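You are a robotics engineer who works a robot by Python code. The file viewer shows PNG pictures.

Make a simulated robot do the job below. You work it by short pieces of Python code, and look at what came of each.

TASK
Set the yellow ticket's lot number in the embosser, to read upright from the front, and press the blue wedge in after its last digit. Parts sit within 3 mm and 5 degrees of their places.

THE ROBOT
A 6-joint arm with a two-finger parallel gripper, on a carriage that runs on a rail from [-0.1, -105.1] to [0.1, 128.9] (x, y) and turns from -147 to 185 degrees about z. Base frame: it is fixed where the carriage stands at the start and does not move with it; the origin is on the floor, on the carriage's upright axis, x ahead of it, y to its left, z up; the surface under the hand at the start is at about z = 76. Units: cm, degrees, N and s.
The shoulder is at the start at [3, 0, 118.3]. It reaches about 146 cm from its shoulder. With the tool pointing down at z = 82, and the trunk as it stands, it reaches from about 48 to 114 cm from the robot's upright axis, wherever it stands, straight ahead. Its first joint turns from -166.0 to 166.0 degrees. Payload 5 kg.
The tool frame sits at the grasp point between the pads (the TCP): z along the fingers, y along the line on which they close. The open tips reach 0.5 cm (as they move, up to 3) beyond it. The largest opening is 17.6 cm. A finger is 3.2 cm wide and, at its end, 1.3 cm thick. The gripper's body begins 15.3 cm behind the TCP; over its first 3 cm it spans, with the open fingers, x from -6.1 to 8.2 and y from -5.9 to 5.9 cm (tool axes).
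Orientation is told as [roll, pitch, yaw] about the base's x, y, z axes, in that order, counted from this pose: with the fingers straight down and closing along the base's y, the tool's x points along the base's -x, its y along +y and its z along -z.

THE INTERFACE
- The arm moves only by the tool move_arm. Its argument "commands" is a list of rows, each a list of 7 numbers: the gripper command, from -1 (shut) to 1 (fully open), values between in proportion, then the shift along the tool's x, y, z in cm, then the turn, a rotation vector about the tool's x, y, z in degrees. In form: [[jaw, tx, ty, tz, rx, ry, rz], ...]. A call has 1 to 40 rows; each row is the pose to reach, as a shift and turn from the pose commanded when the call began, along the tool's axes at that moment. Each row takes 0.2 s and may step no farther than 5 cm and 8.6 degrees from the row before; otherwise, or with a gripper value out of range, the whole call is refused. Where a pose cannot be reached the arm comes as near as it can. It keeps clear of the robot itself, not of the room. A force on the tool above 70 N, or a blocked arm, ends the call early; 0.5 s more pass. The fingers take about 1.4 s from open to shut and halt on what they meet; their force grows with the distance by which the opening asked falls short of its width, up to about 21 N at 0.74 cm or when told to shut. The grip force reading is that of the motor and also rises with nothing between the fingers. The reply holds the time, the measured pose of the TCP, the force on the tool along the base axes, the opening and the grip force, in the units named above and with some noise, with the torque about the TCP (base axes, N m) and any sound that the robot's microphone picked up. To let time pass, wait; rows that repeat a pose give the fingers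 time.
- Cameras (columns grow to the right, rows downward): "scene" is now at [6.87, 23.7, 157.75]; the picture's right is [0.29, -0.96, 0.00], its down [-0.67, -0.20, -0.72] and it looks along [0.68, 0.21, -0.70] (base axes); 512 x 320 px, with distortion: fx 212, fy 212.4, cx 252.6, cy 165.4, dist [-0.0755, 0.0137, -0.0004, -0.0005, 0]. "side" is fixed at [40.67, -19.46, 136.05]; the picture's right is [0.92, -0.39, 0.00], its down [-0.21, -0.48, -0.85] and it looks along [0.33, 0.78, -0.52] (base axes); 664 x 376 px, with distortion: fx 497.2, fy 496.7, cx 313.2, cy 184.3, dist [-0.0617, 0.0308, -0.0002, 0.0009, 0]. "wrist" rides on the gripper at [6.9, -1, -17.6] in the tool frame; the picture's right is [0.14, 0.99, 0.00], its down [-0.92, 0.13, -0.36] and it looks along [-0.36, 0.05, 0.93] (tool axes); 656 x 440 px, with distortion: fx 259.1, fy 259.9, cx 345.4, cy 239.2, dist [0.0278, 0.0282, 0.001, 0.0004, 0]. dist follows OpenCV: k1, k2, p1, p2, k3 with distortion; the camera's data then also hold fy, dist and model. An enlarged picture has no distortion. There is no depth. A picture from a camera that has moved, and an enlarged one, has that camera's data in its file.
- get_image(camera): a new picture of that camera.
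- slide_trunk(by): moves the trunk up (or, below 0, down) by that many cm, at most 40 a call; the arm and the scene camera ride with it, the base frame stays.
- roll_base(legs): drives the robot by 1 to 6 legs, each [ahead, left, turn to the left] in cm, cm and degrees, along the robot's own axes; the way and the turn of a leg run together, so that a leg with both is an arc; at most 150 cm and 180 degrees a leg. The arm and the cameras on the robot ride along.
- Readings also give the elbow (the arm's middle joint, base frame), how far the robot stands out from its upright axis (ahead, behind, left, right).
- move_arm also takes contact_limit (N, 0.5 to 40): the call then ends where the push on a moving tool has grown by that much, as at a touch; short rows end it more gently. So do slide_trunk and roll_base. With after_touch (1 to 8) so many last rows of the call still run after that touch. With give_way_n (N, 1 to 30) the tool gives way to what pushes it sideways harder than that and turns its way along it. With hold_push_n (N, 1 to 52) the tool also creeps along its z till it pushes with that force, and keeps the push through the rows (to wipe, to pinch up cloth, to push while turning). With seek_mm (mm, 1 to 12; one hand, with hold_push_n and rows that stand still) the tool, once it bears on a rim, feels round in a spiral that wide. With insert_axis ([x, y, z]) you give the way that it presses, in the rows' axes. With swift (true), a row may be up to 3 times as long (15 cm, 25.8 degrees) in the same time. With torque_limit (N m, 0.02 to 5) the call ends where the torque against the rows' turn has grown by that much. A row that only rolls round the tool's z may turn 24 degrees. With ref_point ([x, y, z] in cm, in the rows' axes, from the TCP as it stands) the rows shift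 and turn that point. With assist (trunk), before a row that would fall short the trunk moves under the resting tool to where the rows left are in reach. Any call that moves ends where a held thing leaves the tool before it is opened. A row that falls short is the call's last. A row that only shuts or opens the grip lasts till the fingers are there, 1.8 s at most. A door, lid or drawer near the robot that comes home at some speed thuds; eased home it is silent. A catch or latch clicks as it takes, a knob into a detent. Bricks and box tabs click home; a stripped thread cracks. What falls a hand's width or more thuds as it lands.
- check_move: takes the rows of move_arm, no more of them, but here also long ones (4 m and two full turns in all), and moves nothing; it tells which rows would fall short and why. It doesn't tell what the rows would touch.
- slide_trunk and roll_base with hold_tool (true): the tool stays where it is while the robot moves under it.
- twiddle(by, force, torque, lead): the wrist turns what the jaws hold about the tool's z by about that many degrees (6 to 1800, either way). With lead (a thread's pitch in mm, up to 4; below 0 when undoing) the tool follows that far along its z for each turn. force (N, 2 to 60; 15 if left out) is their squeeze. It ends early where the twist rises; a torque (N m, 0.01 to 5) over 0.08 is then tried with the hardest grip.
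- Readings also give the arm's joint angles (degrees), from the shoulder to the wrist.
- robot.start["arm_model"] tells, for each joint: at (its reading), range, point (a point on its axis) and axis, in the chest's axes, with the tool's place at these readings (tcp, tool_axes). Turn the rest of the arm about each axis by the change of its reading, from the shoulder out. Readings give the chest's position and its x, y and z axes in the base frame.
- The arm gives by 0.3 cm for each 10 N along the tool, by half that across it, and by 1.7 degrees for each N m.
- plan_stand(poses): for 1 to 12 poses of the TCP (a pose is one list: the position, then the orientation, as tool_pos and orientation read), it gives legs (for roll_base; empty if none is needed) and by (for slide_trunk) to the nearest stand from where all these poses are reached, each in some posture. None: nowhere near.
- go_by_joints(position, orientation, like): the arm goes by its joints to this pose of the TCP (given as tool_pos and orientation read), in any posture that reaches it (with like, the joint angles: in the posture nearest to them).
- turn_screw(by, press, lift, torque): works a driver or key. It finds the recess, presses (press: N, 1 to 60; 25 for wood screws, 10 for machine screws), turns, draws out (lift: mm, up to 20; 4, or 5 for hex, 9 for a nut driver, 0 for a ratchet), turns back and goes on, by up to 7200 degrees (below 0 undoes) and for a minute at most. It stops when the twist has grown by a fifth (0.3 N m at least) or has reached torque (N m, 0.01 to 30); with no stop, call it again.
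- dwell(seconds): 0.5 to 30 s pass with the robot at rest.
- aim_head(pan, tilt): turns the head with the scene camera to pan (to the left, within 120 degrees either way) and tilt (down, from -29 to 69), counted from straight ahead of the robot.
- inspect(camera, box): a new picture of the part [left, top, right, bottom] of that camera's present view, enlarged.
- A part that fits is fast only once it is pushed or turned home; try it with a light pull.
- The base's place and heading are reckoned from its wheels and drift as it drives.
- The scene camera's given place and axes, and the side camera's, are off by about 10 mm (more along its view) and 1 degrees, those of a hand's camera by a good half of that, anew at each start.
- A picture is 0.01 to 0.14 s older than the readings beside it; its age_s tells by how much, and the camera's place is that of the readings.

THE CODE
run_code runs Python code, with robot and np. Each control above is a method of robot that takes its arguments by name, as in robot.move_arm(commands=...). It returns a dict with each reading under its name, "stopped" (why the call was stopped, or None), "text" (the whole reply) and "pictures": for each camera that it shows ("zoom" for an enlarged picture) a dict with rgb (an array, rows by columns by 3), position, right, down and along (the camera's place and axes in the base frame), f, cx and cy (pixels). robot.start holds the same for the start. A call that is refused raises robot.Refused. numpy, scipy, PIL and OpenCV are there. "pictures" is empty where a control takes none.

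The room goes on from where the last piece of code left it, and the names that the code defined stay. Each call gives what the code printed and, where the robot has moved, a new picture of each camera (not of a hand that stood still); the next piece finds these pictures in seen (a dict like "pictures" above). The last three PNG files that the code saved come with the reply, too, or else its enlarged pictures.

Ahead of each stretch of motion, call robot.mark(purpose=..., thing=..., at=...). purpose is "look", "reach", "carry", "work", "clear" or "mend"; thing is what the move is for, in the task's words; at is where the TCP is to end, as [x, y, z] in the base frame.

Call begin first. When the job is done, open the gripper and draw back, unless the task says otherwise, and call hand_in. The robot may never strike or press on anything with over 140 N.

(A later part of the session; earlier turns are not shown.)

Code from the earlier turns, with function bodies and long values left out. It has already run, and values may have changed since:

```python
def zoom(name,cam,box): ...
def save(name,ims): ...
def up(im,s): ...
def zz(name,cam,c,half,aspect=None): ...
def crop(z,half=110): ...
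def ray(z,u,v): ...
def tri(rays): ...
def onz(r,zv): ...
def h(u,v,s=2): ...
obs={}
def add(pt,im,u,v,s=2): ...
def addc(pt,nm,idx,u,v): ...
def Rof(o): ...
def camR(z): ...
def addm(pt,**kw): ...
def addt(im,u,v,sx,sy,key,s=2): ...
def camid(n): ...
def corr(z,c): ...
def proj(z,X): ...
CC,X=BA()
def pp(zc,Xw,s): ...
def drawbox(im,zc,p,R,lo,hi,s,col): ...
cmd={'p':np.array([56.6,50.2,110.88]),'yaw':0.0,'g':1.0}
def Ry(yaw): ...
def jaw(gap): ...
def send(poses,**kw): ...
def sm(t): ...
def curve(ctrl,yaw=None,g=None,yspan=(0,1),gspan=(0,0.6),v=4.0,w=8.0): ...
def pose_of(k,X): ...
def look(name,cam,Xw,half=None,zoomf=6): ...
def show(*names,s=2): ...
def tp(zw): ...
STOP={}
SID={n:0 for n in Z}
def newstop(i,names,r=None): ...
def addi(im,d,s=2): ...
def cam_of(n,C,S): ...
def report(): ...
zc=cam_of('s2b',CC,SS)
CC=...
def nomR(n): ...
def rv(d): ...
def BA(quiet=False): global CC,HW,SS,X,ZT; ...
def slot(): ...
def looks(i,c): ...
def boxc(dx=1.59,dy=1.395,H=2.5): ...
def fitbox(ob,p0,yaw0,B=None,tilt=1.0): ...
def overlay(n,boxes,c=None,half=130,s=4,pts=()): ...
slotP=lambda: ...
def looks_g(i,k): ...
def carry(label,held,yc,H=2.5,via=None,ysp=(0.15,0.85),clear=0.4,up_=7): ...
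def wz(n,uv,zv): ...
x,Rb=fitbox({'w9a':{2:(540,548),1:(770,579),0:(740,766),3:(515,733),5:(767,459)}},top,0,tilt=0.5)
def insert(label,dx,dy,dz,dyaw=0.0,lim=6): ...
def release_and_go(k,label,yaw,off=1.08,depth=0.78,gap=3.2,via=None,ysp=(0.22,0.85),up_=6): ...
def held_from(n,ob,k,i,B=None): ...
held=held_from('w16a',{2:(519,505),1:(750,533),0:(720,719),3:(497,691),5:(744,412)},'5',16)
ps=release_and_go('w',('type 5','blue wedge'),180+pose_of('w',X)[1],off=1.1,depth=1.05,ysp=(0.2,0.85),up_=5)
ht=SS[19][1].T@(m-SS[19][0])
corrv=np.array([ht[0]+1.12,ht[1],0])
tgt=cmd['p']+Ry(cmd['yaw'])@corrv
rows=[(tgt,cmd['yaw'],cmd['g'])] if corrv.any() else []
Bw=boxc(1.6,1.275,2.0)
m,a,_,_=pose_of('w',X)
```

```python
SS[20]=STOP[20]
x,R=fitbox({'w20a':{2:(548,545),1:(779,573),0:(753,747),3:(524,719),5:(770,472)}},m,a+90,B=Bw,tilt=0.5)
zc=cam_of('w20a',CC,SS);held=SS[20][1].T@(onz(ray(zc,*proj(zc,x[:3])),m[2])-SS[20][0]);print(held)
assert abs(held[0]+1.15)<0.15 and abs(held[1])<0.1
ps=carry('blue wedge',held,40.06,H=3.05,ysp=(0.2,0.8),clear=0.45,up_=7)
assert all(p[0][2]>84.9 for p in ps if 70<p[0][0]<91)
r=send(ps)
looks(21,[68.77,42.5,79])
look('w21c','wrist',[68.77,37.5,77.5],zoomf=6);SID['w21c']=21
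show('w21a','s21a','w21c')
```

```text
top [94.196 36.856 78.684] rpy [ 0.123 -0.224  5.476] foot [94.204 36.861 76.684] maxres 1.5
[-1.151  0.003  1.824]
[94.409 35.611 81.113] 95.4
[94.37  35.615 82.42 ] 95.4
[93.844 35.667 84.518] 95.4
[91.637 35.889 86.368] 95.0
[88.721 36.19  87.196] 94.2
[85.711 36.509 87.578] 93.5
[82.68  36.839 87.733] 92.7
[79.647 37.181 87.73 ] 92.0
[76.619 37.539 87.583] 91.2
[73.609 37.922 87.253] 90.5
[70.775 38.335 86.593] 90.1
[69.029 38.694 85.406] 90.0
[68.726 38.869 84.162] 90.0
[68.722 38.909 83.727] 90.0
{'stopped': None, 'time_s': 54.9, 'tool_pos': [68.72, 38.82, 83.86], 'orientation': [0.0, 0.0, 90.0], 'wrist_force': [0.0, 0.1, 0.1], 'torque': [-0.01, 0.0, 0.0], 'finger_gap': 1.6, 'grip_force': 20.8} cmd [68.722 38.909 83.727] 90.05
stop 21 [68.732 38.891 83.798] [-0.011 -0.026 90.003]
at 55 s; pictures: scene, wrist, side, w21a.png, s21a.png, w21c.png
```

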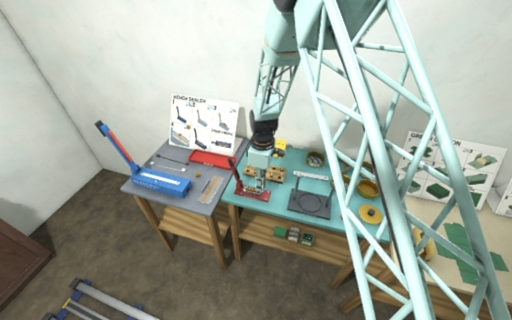

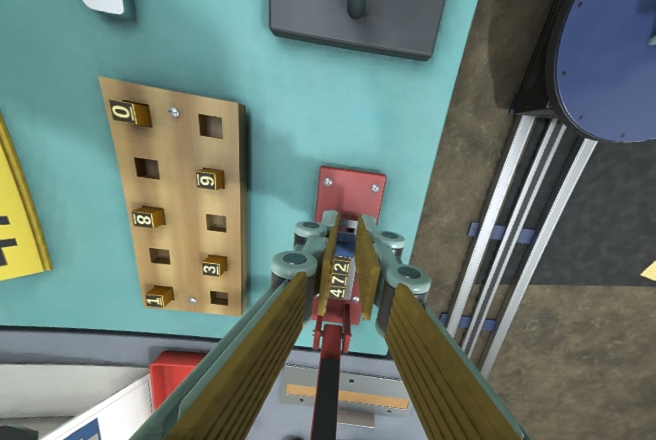

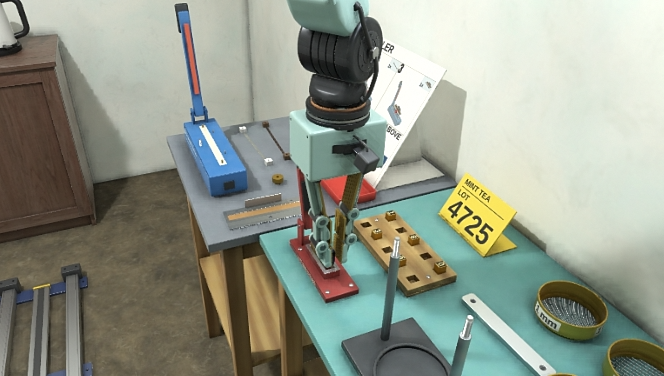

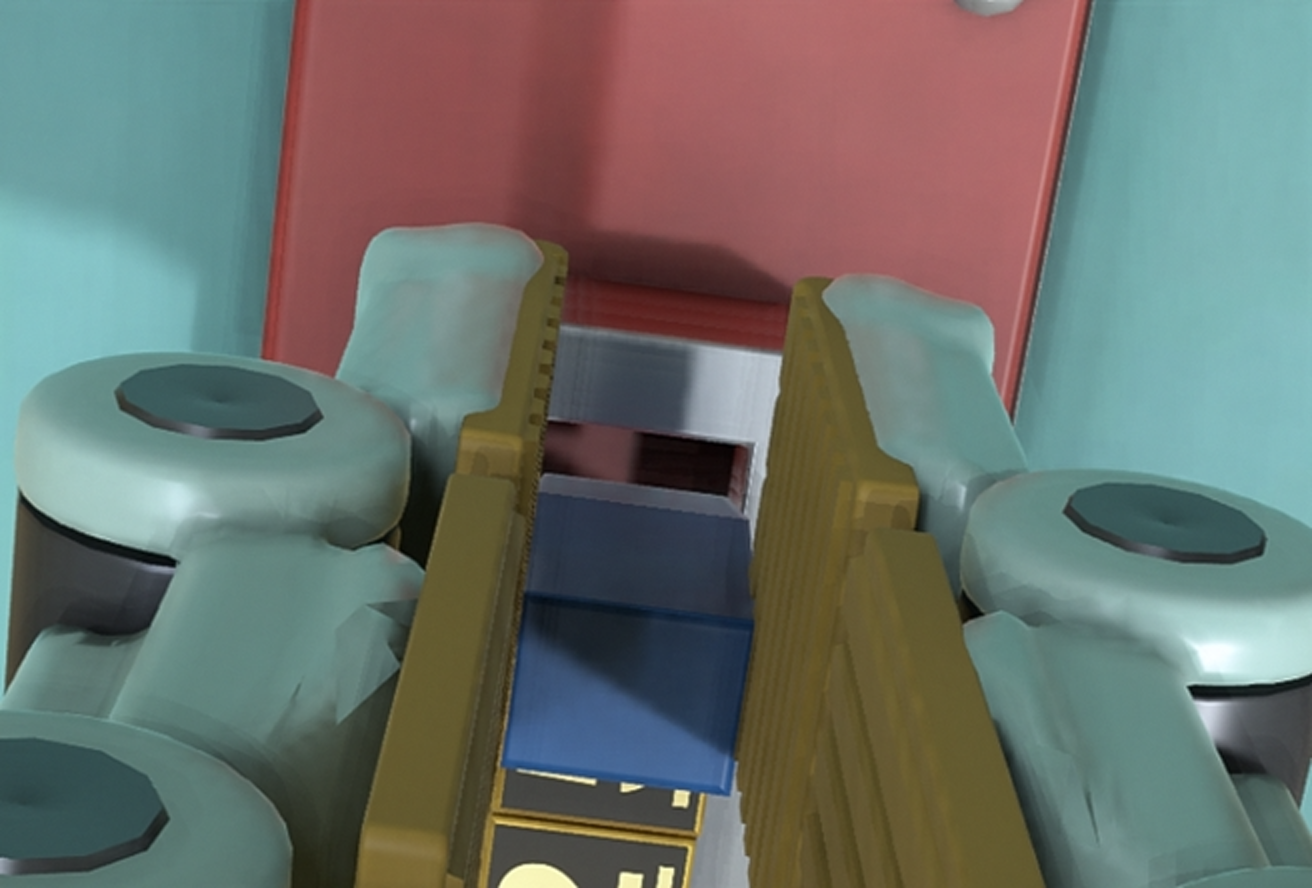

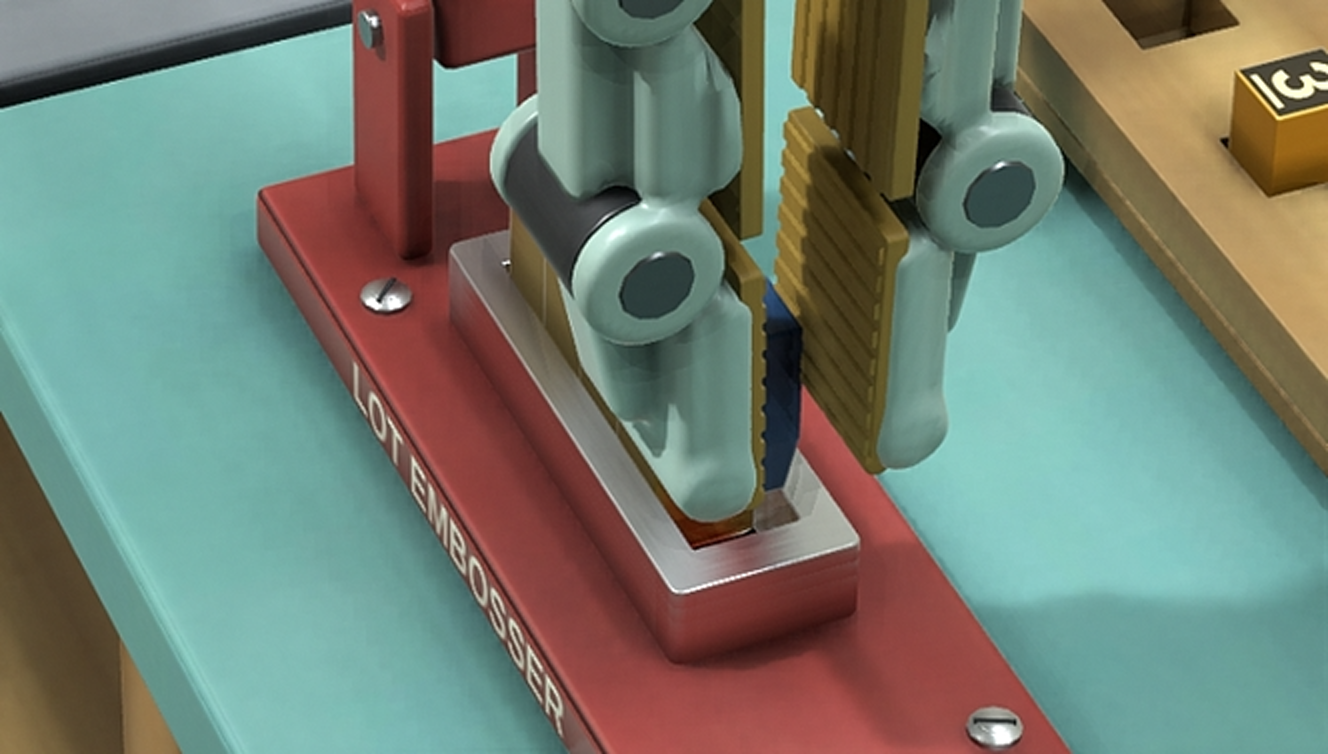

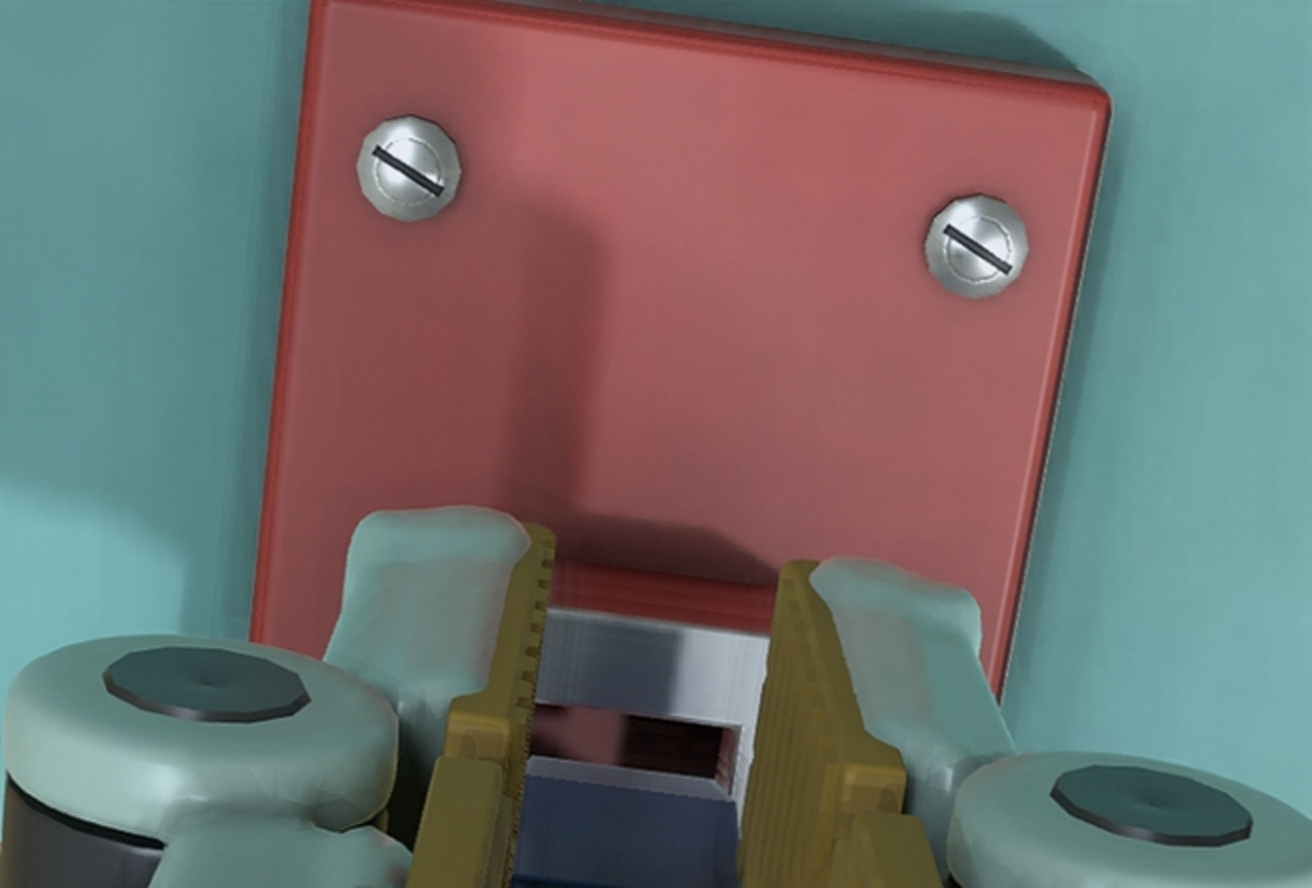

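```python
addi('w21c',{'sBR':(409,171),'sFR':(977,250),'iFR':(742,726)})
BA(True);L,ey,Ln,Wd,sy,ztop=slot();print(X['iFR'],X['iBR'])
p,R=SS[21];top=p+R@held;print('pred',top)
print('top',[wz('w21a',uv,top[2]) for uv in [(524,591),(755,619),(729,795),(501,767)]])
print('knee',wz('w21a',(749,519),top[2]-2.0),'foot',wz('w21a',(727,497),top[2]-3.05),wz('w21a',(545,475),top[2]-3.05))
print('5 left edge',wz('w21a',(697,838),79.5),wz('w21a',(494,814),79.5))
x,Rb=fitbox({'w21a':{2:(524,591),1:(755,619),0:(729,795),3:(501,767),5:(749,519)},'s21a':{2:(802,327),6:(799,435)}},top,0,B=Bw,tilt=0.5)
```

```text
cost 125.8 791 {'w': array([-0.035, -0.142,  0.104,  0.144, -0.355,  0.302]), 's': array([-0.633,  0.431,  0.637, -0.021,  0.236, -0.432]), 'c': array([ 0.44 ,  0.423,  1.316,  0.307, -0.461, -0.176])} 1.57 {'tip0': 0.46, 'tip1': 2.96, 'tip2': 2.71, 'tip3': 2.89, 'tip3b': 2.9, 'tip3c': 2.94}
20 [94.328 35.621 80.716] [ 0.046 -0.068 95.354] [-0.  0.  0.  0. -0.  0.]
21 [68.746 38.872 83.835] [-0.018 -0.011 90.025] [ 0.014 -0.019  0.037 -0.015 -0.008  0.022]
[(('tkR', 'c_lev'), 3.4), (('wb1', 'w1c'), -2.4), (('4n_0', 'c2a'), -2.5), (('4n_2', 'c2a'), 3.1), (('wk2', 's_wd'), -2.6)]
[67.862 39.349 78.414] [69.607 39.356 78.398]
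pred [68.743 40.023 82.012]
top [array([69.519, 39.375, 82.012]), array([67.974, 39.367, 82.012]), array([67.959, 40.665, 82.012]), array([69.518, 40.667, 82.012])]
knee [67.947 39.387 80.012] foot [68.049 39.609 78.962] [69.438 39.62  78.962]
5 left edge [67.917 42.218 79.5  ] [69.494 42.226 79.5  ]
top [68.737 40.05  81.94 ] rpy [ 0.226 -0.081  0.256] foot [68.74  40.058 79.94 ] maxres 1.9
at 55 s; pictures: none, as the robot has not moved
```

```python
p0=cmd['p'].copy();yaw=cmd['yaw'];g=cmd['g']
ps=[(p0+[-0.01,0.06,dz],yaw,g) for dz in (-0.2,-0.6,-1.0,-1.35,-1.65,-1.9,-2.1,-2.25)]
robot.mark(purpose='carry',thing='blue wedge',at=[float(v) for v in p0+[-0.01,0.06,-1.9]])
r=send(ps,contact_limit=9)
print(r['text'])
looks(22,[68.77,42.5,79])
```

```text
{'stopped': "stopped in row 8: the force on the tool changed by as much as was asked; the commanded pose now lies on the row's line, as far along as the tool got", 'time_s': 57.1, 'tool_pos': [68.71, 38.84, 82.06], 'orientation': [-0.1, -0.2, 90.0], 'wrist_force': [2.2, -1.7, 1.3], 'torque': [0.33, 0.14, -0.01], 'finger_gap': 1.6, 'grip_force': 20.4} cmd [68.71 38.84 82.06] 90.0
time_s: 57.1
tool_pos: [68.71, 38.84, 82.06]
orientation: [-0.1, -0.2, 90.0]
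wrist_force: [2.2, -1.7, 1.3]
torque: [0.33, 0.14, -0.01]
finger_gap: 1.6
grip_force: 20.4
joint angles: [-30.6, 50.3, 0.0, 105.5, 0.3, 24.1, -59.8]
elbow: [48.6, 27.01, 156.33]
joints allow a turn about the tool's z of: [230.0, -110.0]
trunk travel left (down, up): [-15.0, 20.0]
robot x, y, heading: [0.09, 0.09, 0.3]
stands out: [75.8, 24.7, 154.3, 125.8]
chest position: [-0.03, -0.01, 118.29]
chest axes: [[1.0, -0.0002, -0.0002], [0.0002, 1.0, 0.0004], [0.0002, -0.0004, 1.0]]
head pan, tilt: [16.9, 44.3]
heard: snap
stopped in row 8: the force on the tool changed by as much as was asked; the commanded pose now lies on the row's line, as far along as the tool got
time_s: 57.1
tool_pos: [68.71, 38.84, 82.06]
orientation: [-0.1, -0.2, 90.0]
wrist_force: [2.2, -1.7, 1.3]
torque: [0.33, 0.14, -0.01]
finger_gap: 1.6
grip_force: 20.4
joint angles: [-30.6, 50.3, 0.0, 105.5, 0.3, 24.1, -59.8]
elbow: [48.6, 27.01, 156.33]
joints allow a turn about the tool's z of: [230.0, -110.0]
trunk travel left (down, up): [-15.0, 20.0]
robot x, y, heading: [0.09, 0.09, 0.3]
stands out: [75.8, 24.7, 154.3, 125.8]
chest position: [-0.03, -0.01, 118.29]
chest axes: [[1.0, -0.0002, -0.0002], [0.0002, 1.0, 0.0004], [0.0002, -0.0004, 1.0]]
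head pan, tilt: [16.9, 44.3]
heard: snap
stopped in row 8: the force on the tool changed by as much as was asked; the commanded pose now lies on the row's line, as far along as the tool got
stop 22 [68.687 38.829 82.055] [-0.026 -0.194 89.999]
at 57 s; pictures: scene, wrist, side, w22a.png, s22a.png, w22b.png
```

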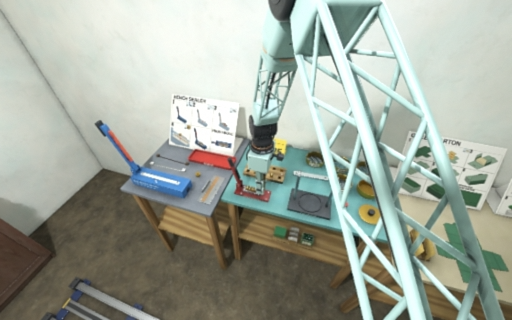

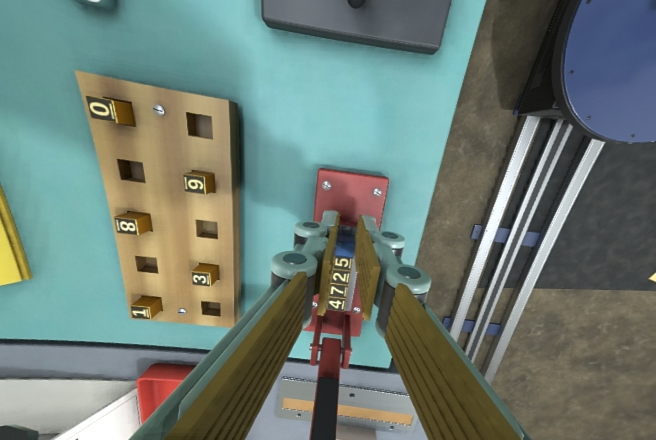

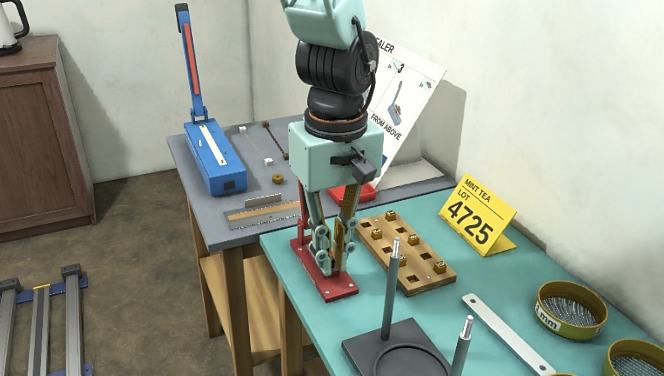

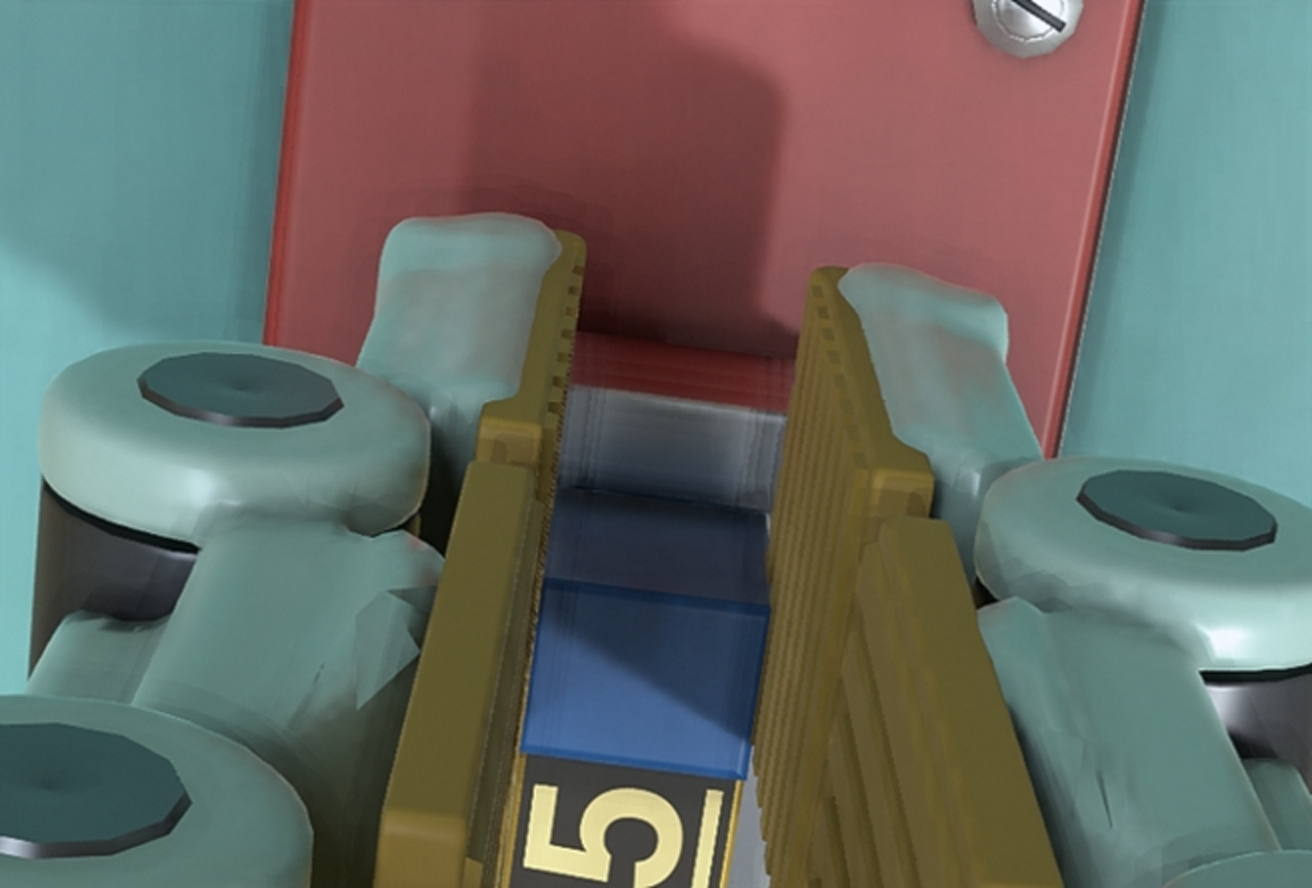

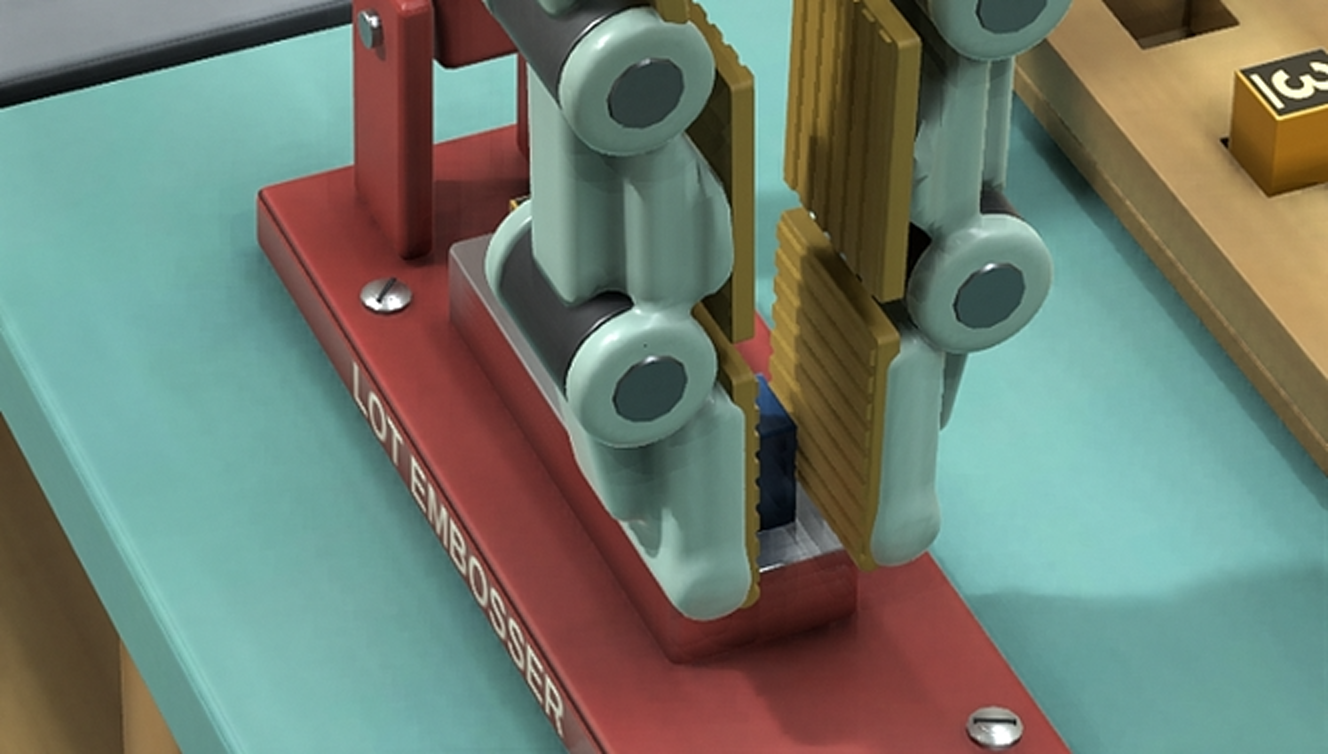

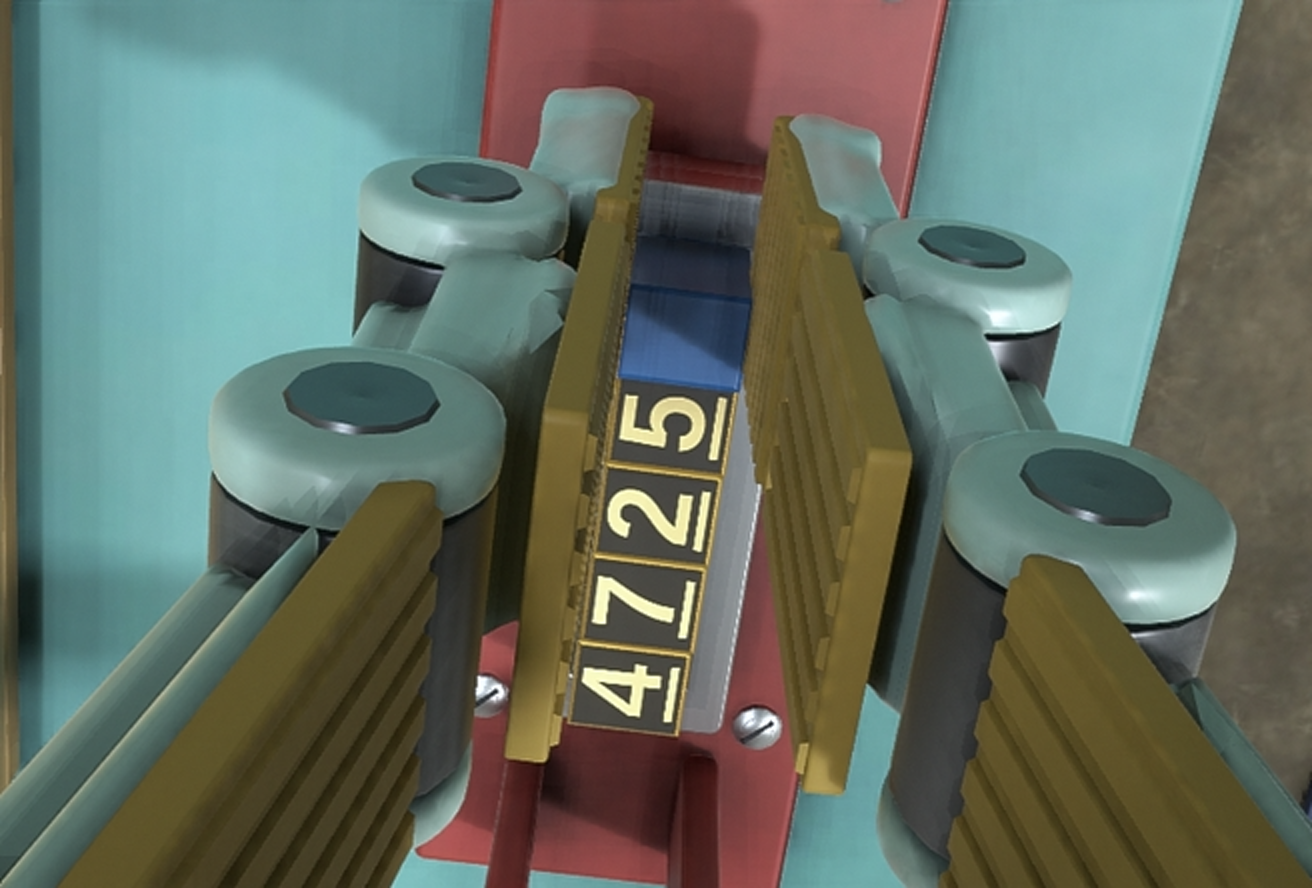

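```python
addi('w22b',{'sFL':(756,727),'sBL':(487,695)})
addi('w22a',{'sFR':(1037,12)})
obs['sFR'].pop()
BA(True)
x,Rb=fitbox({'w22a':{2:(542,575),1:(771,604),0:(745,781),3:(520,752)},'s22a':{2:(796,426),3:(761,374)}},[68.73,40.05,80.15],0,B=Bw,tilt=0.5)
def sz(n,uv,xv):
    p,d=ray(cam_of(n,CC,SS),*h(*uv));return p+d*(xv-p[0])/d[0]
def sy_(n,uv,yv):
    p,d=ray(cam_of(n,CC,SS),*h(*uv));return p+d*(yv-p[1])/d[1]
print('wedge top corner',sy_('s22a',(796,426),39.41),'5 top corner',sy_('s19b',(787,446),40.82),sy_('s19b',(692,474),40.82))
zz_=look('s22b','side',[68.8,40,79.5],zoomf=6);SID['s22b']=22
c=overlay('s22b',[(np.array([[69.53,39.41,80.0]]*2),(0,0,0))],half=60,s=6,pts=[[69.53,39.41,z] for z in (78.4,80.0,80.2)]) 
save('ov.png',[c])
```

```text
cost 128.2 801 {'w': array([-0.034, -0.144,  0.102,  0.142, -0.358,  0.308]), 's': array([-0.65 ,  0.437,  0.634, -0.018,  0.244, -0.428]), 'c': array([ 0.436,  0.424,  1.298,  0.306, -0.461, -0.166])} 1.571 {'tip0': 0.46, 'tip1': 2.96, 'tip2': 2.71, 'tip3': 2.89, 'tip3b': 2.9, 'tip3c': 2.94}
21 [68.74  38.874 83.835] [-0.017 -0.012 90.024] [ 0.008 -0.017  0.037 -0.014 -0.006  0.022]
22 [68.754 38.8   82.068] [-0.047 -0.195 89.985] [ 0.066 -0.029  0.013  0.001 -0.021 -0.015]
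[(('tkR', 'c_lev'), 3.4), (('wb1', 'w1c'), -2.4), (('4n_0', 'c2a'), -2.5), (('4n_2', 'c2a'), 3.2), (('wk2', 's_wd'), -2.6)]
top [68.748 40.015 80.104] rpy [ 0.438 -0.093  0.224] foot [68.751 40.031 78.104] maxres 2.8
wedge top corner [69.472 39.41  80.16 ] 5 top corner [69.526 40.82  79.561] [68.016 40.82  79.523]
at 57 s; pictures: ov.png
```

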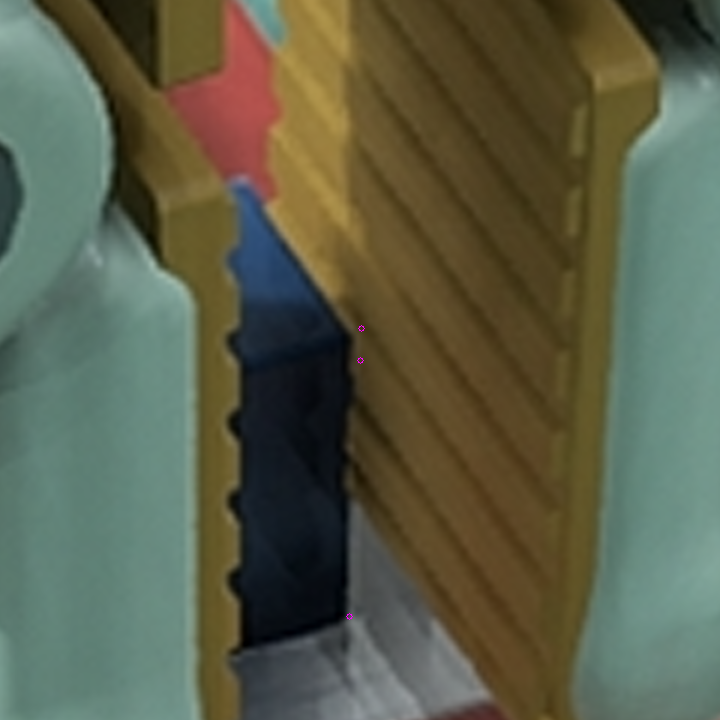

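```python
p0=cmd['p'].copy();yaw=cmd['yaw'];g=cmd['g']
robot.mark(purpose='work',thing='blue wedge',at=[float(v) for v in p0+[0,0,0.16]])
r=send([(p0+[0,0,0.16],yaw,g)],contact_limit=4)
print(r['text'])
look('s23a','side',[68.8,40,79.5],zoomf=6);SID['s23a']=22
c2=overlay('s23a',[(np.array([[69.53,39.41,80.0]]*2),(0,0,0))],half=60,s=6,pts=[[69.53,39.41,z] for z in (78.4,80.0,80.2)]) 
save('ov.png',[c,c2])
```

```text
{'stopped': "stopped in row 1: the force on the tool changed by as much as was asked; the commanded pose now lies on the row's line, as far along as the tool got", 'time_s': 57.9, 'tool_pos': [68.71, 38.89, 82.07], 'orientation': [-0.3, 0.5, 89.9], 'wrist_force': [2.2, -5.1, 1.4], 'torque': [0.17, 0.05, -0.02], 'finger_gap': 1.6, 'grip_force': 21.0} cmd [68.71 38.89 82.07] 89.9
time_s: 57.9
tool_pos: [68.71, 38.89, 82.07]
orientation: [-0.3, 0.5, 89.9]
wrist_force: [2.2, -5.1, 1.4]
torque: [0.17, 0.05, -0.02]
finger_gap: 1.6
grip_force: 21.0
joint angles: [-30.8, 50.3, 0.0, 105.3, -1.2, 24.5, -58.0]
elbow: [48.34, 27.05, 155.98]
joints allow a turn about the tool's z of: [230.0, -110.0]
trunk travel left (down, up): [-15.0, 20.0]
robot x, y, heading: [0.09, 0.09, 0.3]
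stands out: [75.7, 24.7, 154.3, 125.8]
chest position: [-0.06, 0.03, 118.3]
chest axes: [[1.0, 0.0002, 0.0001], [-0.0002, 1.0, 0.0], [-0.0001, 0.0, 1.0]]
head pan, tilt: [16.9, 44.3]
stopped in row 1: the force on the tool changed by as much as was asked; the commanded pose now lies on the row's line, as far along as the tool got
time_s: 57.9
tool_pos: [68.71, 38.89, 82.07]
orientation: [-0.3, 0.5, 89.9]
wrist_force: [2.2, -5.1, 1.4]
torque: [0.17, 0.05, -0.02]
finger_gap: 1.6
grip_force: 21.0
joint angles: [-30.8, 50.3, 0.0, 105.3, -1.2, 24.5, -58.0]
elbow: [48.34, 27.05, 155.98]
joints allow a turn about the tool's z of: [230.0, -110.0]
trunk travel left (down, up): [-15.0, 20.0]
robot x, y, heading: [0.09, 0.09, 0.3]
stands out: [75.7, 24.7, 154.3, 125.8]
chest position: [-0.06, 0.03, 118.3]
chest axes: [[1.0, 0.0002, 0.0001], [-0.0002, 1.0, 0.0], [-0.0001, 0.0, 1.0]]
head pan, tilt: [16.9, 44.3]
stopped in row 1: the force on the tool changed by as much as was asked; the commanded pose now lies on the row's line, as far along as the tool got
at 58 s; pictures: scene, wrist, side, ov.png
```

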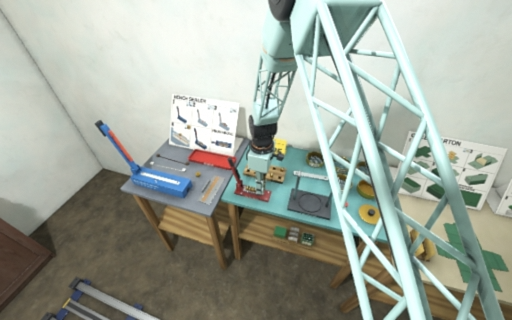

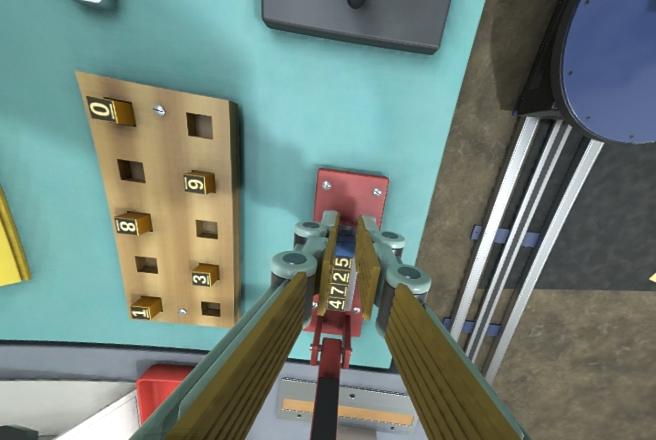

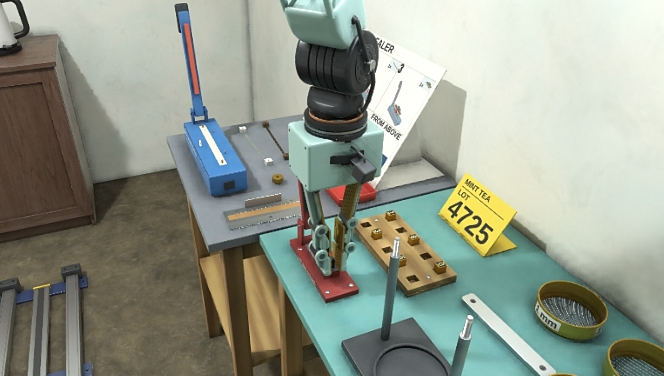

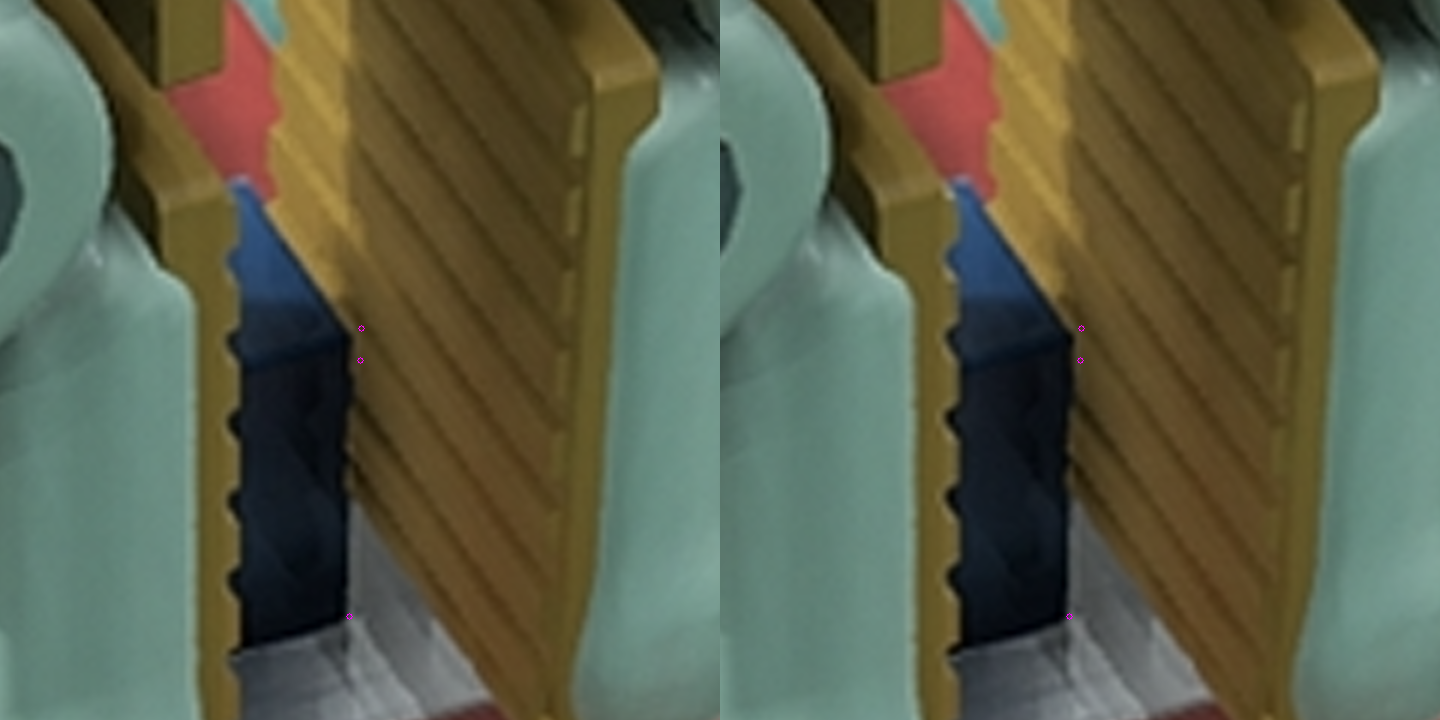

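```python
p0=cmd['p'].copy();end=np.array([64.0,38.5,100.0])
robot.mark(purpose='clear',thing='blue wedge',at=[float(v) for v in end])
ps=[(p0,cmd['yaw'],jaw(3.4))]
cmd_g=cmd['g'];cmd['g']=jaw(3.4)
ps+=curve([p0+[0,0,8],p0+[0,0,12],end],g=1.0,gspan=(0.3,1.0),v=3.0)
cmd['g']=cmd_g
r=send(ps);print(r['text'])
look('w24a','wrist',[68.75,43,79.5],zoomf=6)
look('s24a','side',[68.75,43,79],zoomf=6)
look('c24a','scene',[68.75,43,79],zoomf=9)
newstop(24,['w24a','s24a','c24a']);show('w24a','s24a','c24a')
```

```text
{'stopped': None, 'time_s': 61.4, 'tool_pos': [64.07, 38.66, 100.21], 'orientation': [-0.1, -0.2, 90.0], 'wrist_force': [-0.5, -0.9, 0.1], 'torque': [-0.01, -0.02, 0.04], 'finger_gap': 17.55, 'grip_force': 0.0} cmd [ 64.   38.5 100. ] 89.9
time_s: 61.4
tool_pos: [64.07, 38.66, 100.21]
orientation: [-0.1, -0.2, 90.0]
wrist_force: [-0.5, -0.9, 0.1]
torque: [-0.01, -0.02, 0.04]
finger_gap: 17.55
grip_force: 0.0
joint angles: [-32.3, 35.0, 0.0, 109.2, 0.3, 35.6, -58.0]
elbow: [37.81, 21.6, 169.12]
joints allow a turn about the tool's z of: [230.0, -110.0]
trunk travel left (down, up): [-15.0, 20.0]
robot x, y, heading: [0.09, 0.08, 0.3]
stands out: [76.0, 24.7, 154.3, 125.8]
chest position: [-0.06, 0.02, 118.3]
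chest axes: [[1.0, 0.0, 0.0001], [0.0, 1.0, 0.0], [-0.0001, 0.0, 1.0]]
head pan, tilt: [16.9, 44.3]
stop 24 [ 64.036  38.602 100.127] [-0.071 -0.161 89.929]
at 61 s; pictures: scene, wrist, side, w24a.png, s24a.png, c24a.png
```

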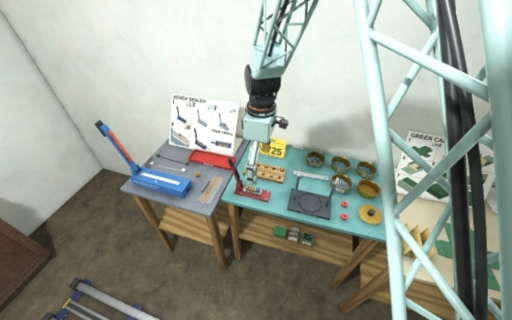

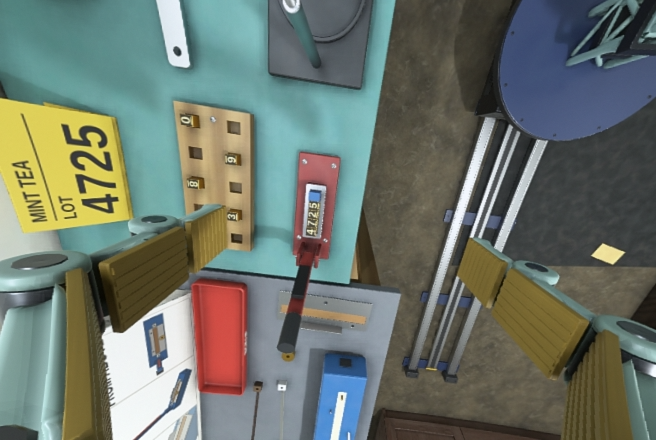

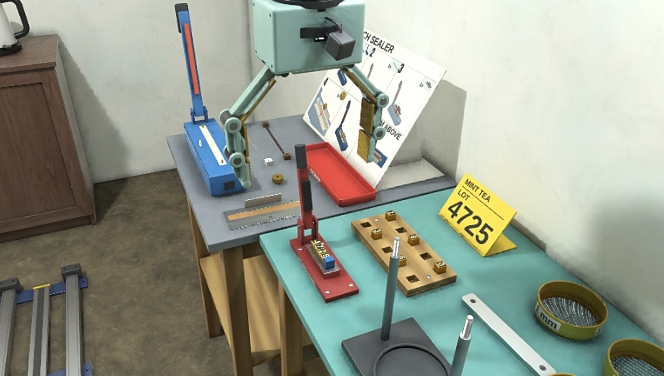

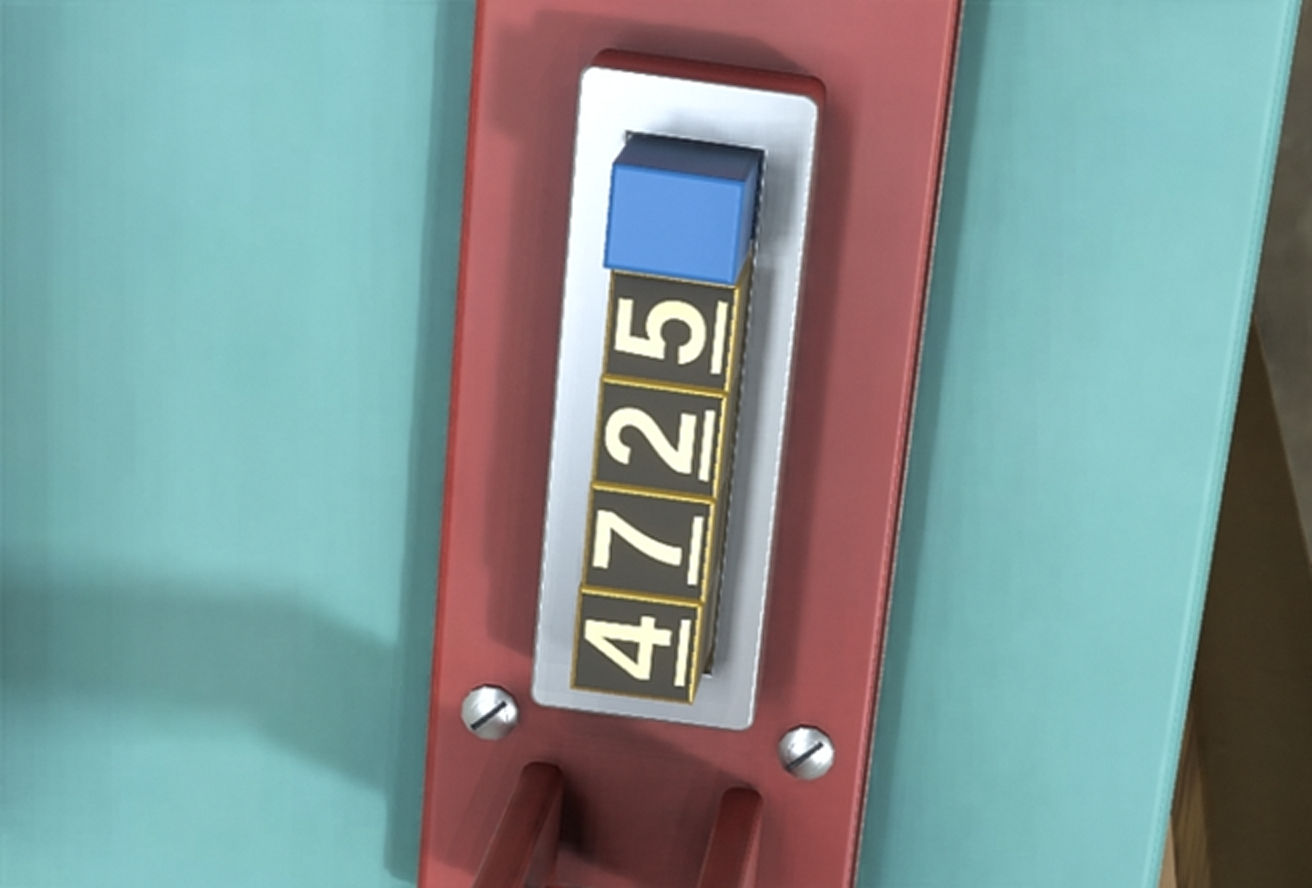

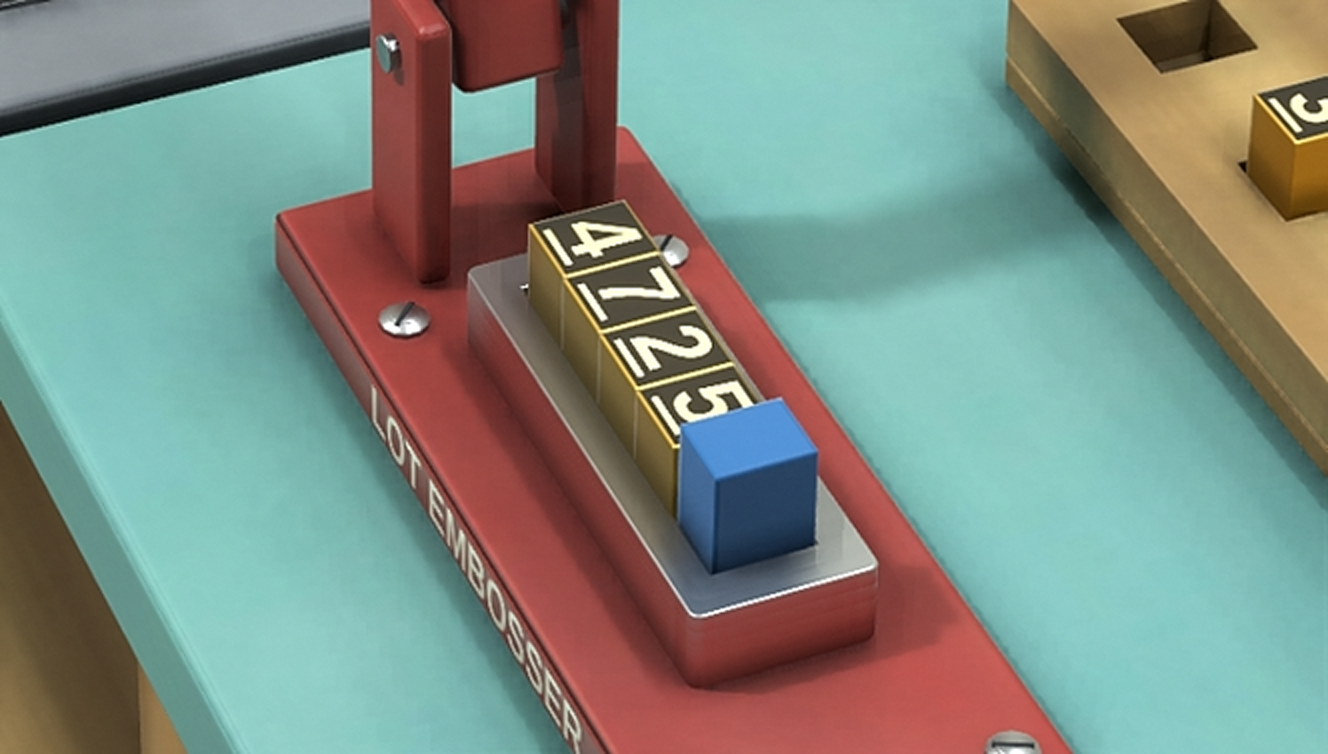

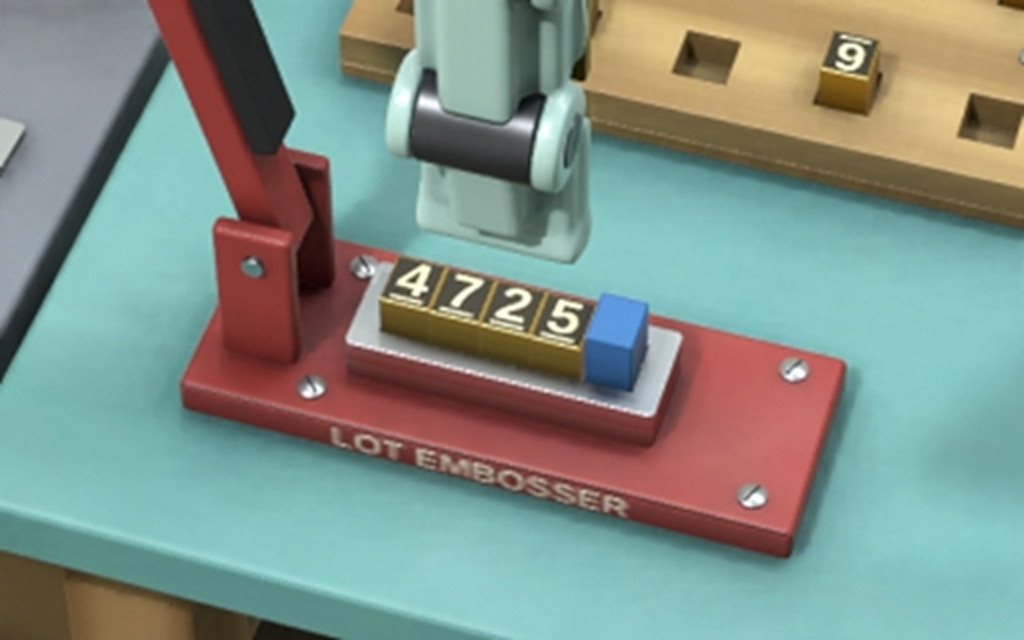

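```python
addi('w24a',{'sBL':(489,714),'sFL':(806,756),'fw_0':(734,284),'fw_1':(746,181),'fw_2':(613,164),'fw_3':(604,267),'f4_0':(693,703),'f4_3':(571,689),'f5_0':(727,392),'f5_3':(603,376)})
addi('s24a',{'fw_0':(681,424),'fw_1':(716,479),'fw_2':(818,452),'fw_3':(780,398),'f4_0':(528,224),'f4_3':(624,200),'f5_0':(638,388),'f5_3':(734,362)})
addi('c24a',{'fw_1':(635,341),'fw_2':(648,303),'fw_3':(601,292),'fw_0':(586,330)})
BA(True)
for k in X:
    if k[0]=='f': print(k,X[k])
print('on the table: wedge - type',pose_of('w',X)[0][2]-pose_of('5',X)[0][2],'frame top',slot()[5])
```

```text
cost 141.7 851 {'w': array([-0.033, -0.146,  0.099,  0.136, -0.36 ,  0.296]), 's': array([-0.641,  0.438,  0.617, -0.018,  0.237, -0.428]), 'c': array([ 0.531,  0.549,  1.221,  0.371, -0.509, -0.15 ])} 1.571 {'tip0': 0.46, 'tip1': 2.96, 'tip2': 2.72, 'tip3': 2.89, 'tip3b': 2.91, 'tip3c': 2.94}
24 [ 64.07   38.661 100.125] [-0.113 -0.189 89.997] [ 0.034  0.059 -0.002  0.028 -0.042  0.068]
[(('tkR', 'c_lev'), 3.5), (('wb1', 'w1c'), -2.4), (('4n_0', 'c2a'), -2.5), (('4n_2', 'c2a'), 3.1), (('wk2', 's_wd'), -2.6), (('fw_0', 'c24a'), 3.8), (('fw_1', 'c24a'), 4.5)]
fw_0 [67.931 40.627 80.201]
fw_1 [67.907 39.344 80.204]
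fw_2 [69.517 39.385 80.124]
fw_3 [69.515 40.656 80.136]
f4_0 [67.957 46.333 79.661]
f4_3 [69.55  46.365 79.625]
f5_0 [67.919 42.122 79.707]
f5_3 [69.467 42.128 79.702]
on the table: wedge - type 0.47723377767309216 frame top 78.39299258482276
at 61 s; pictures: none, as the robot has not moved
```

Request:
hand_in()

```text
Handed in.
```

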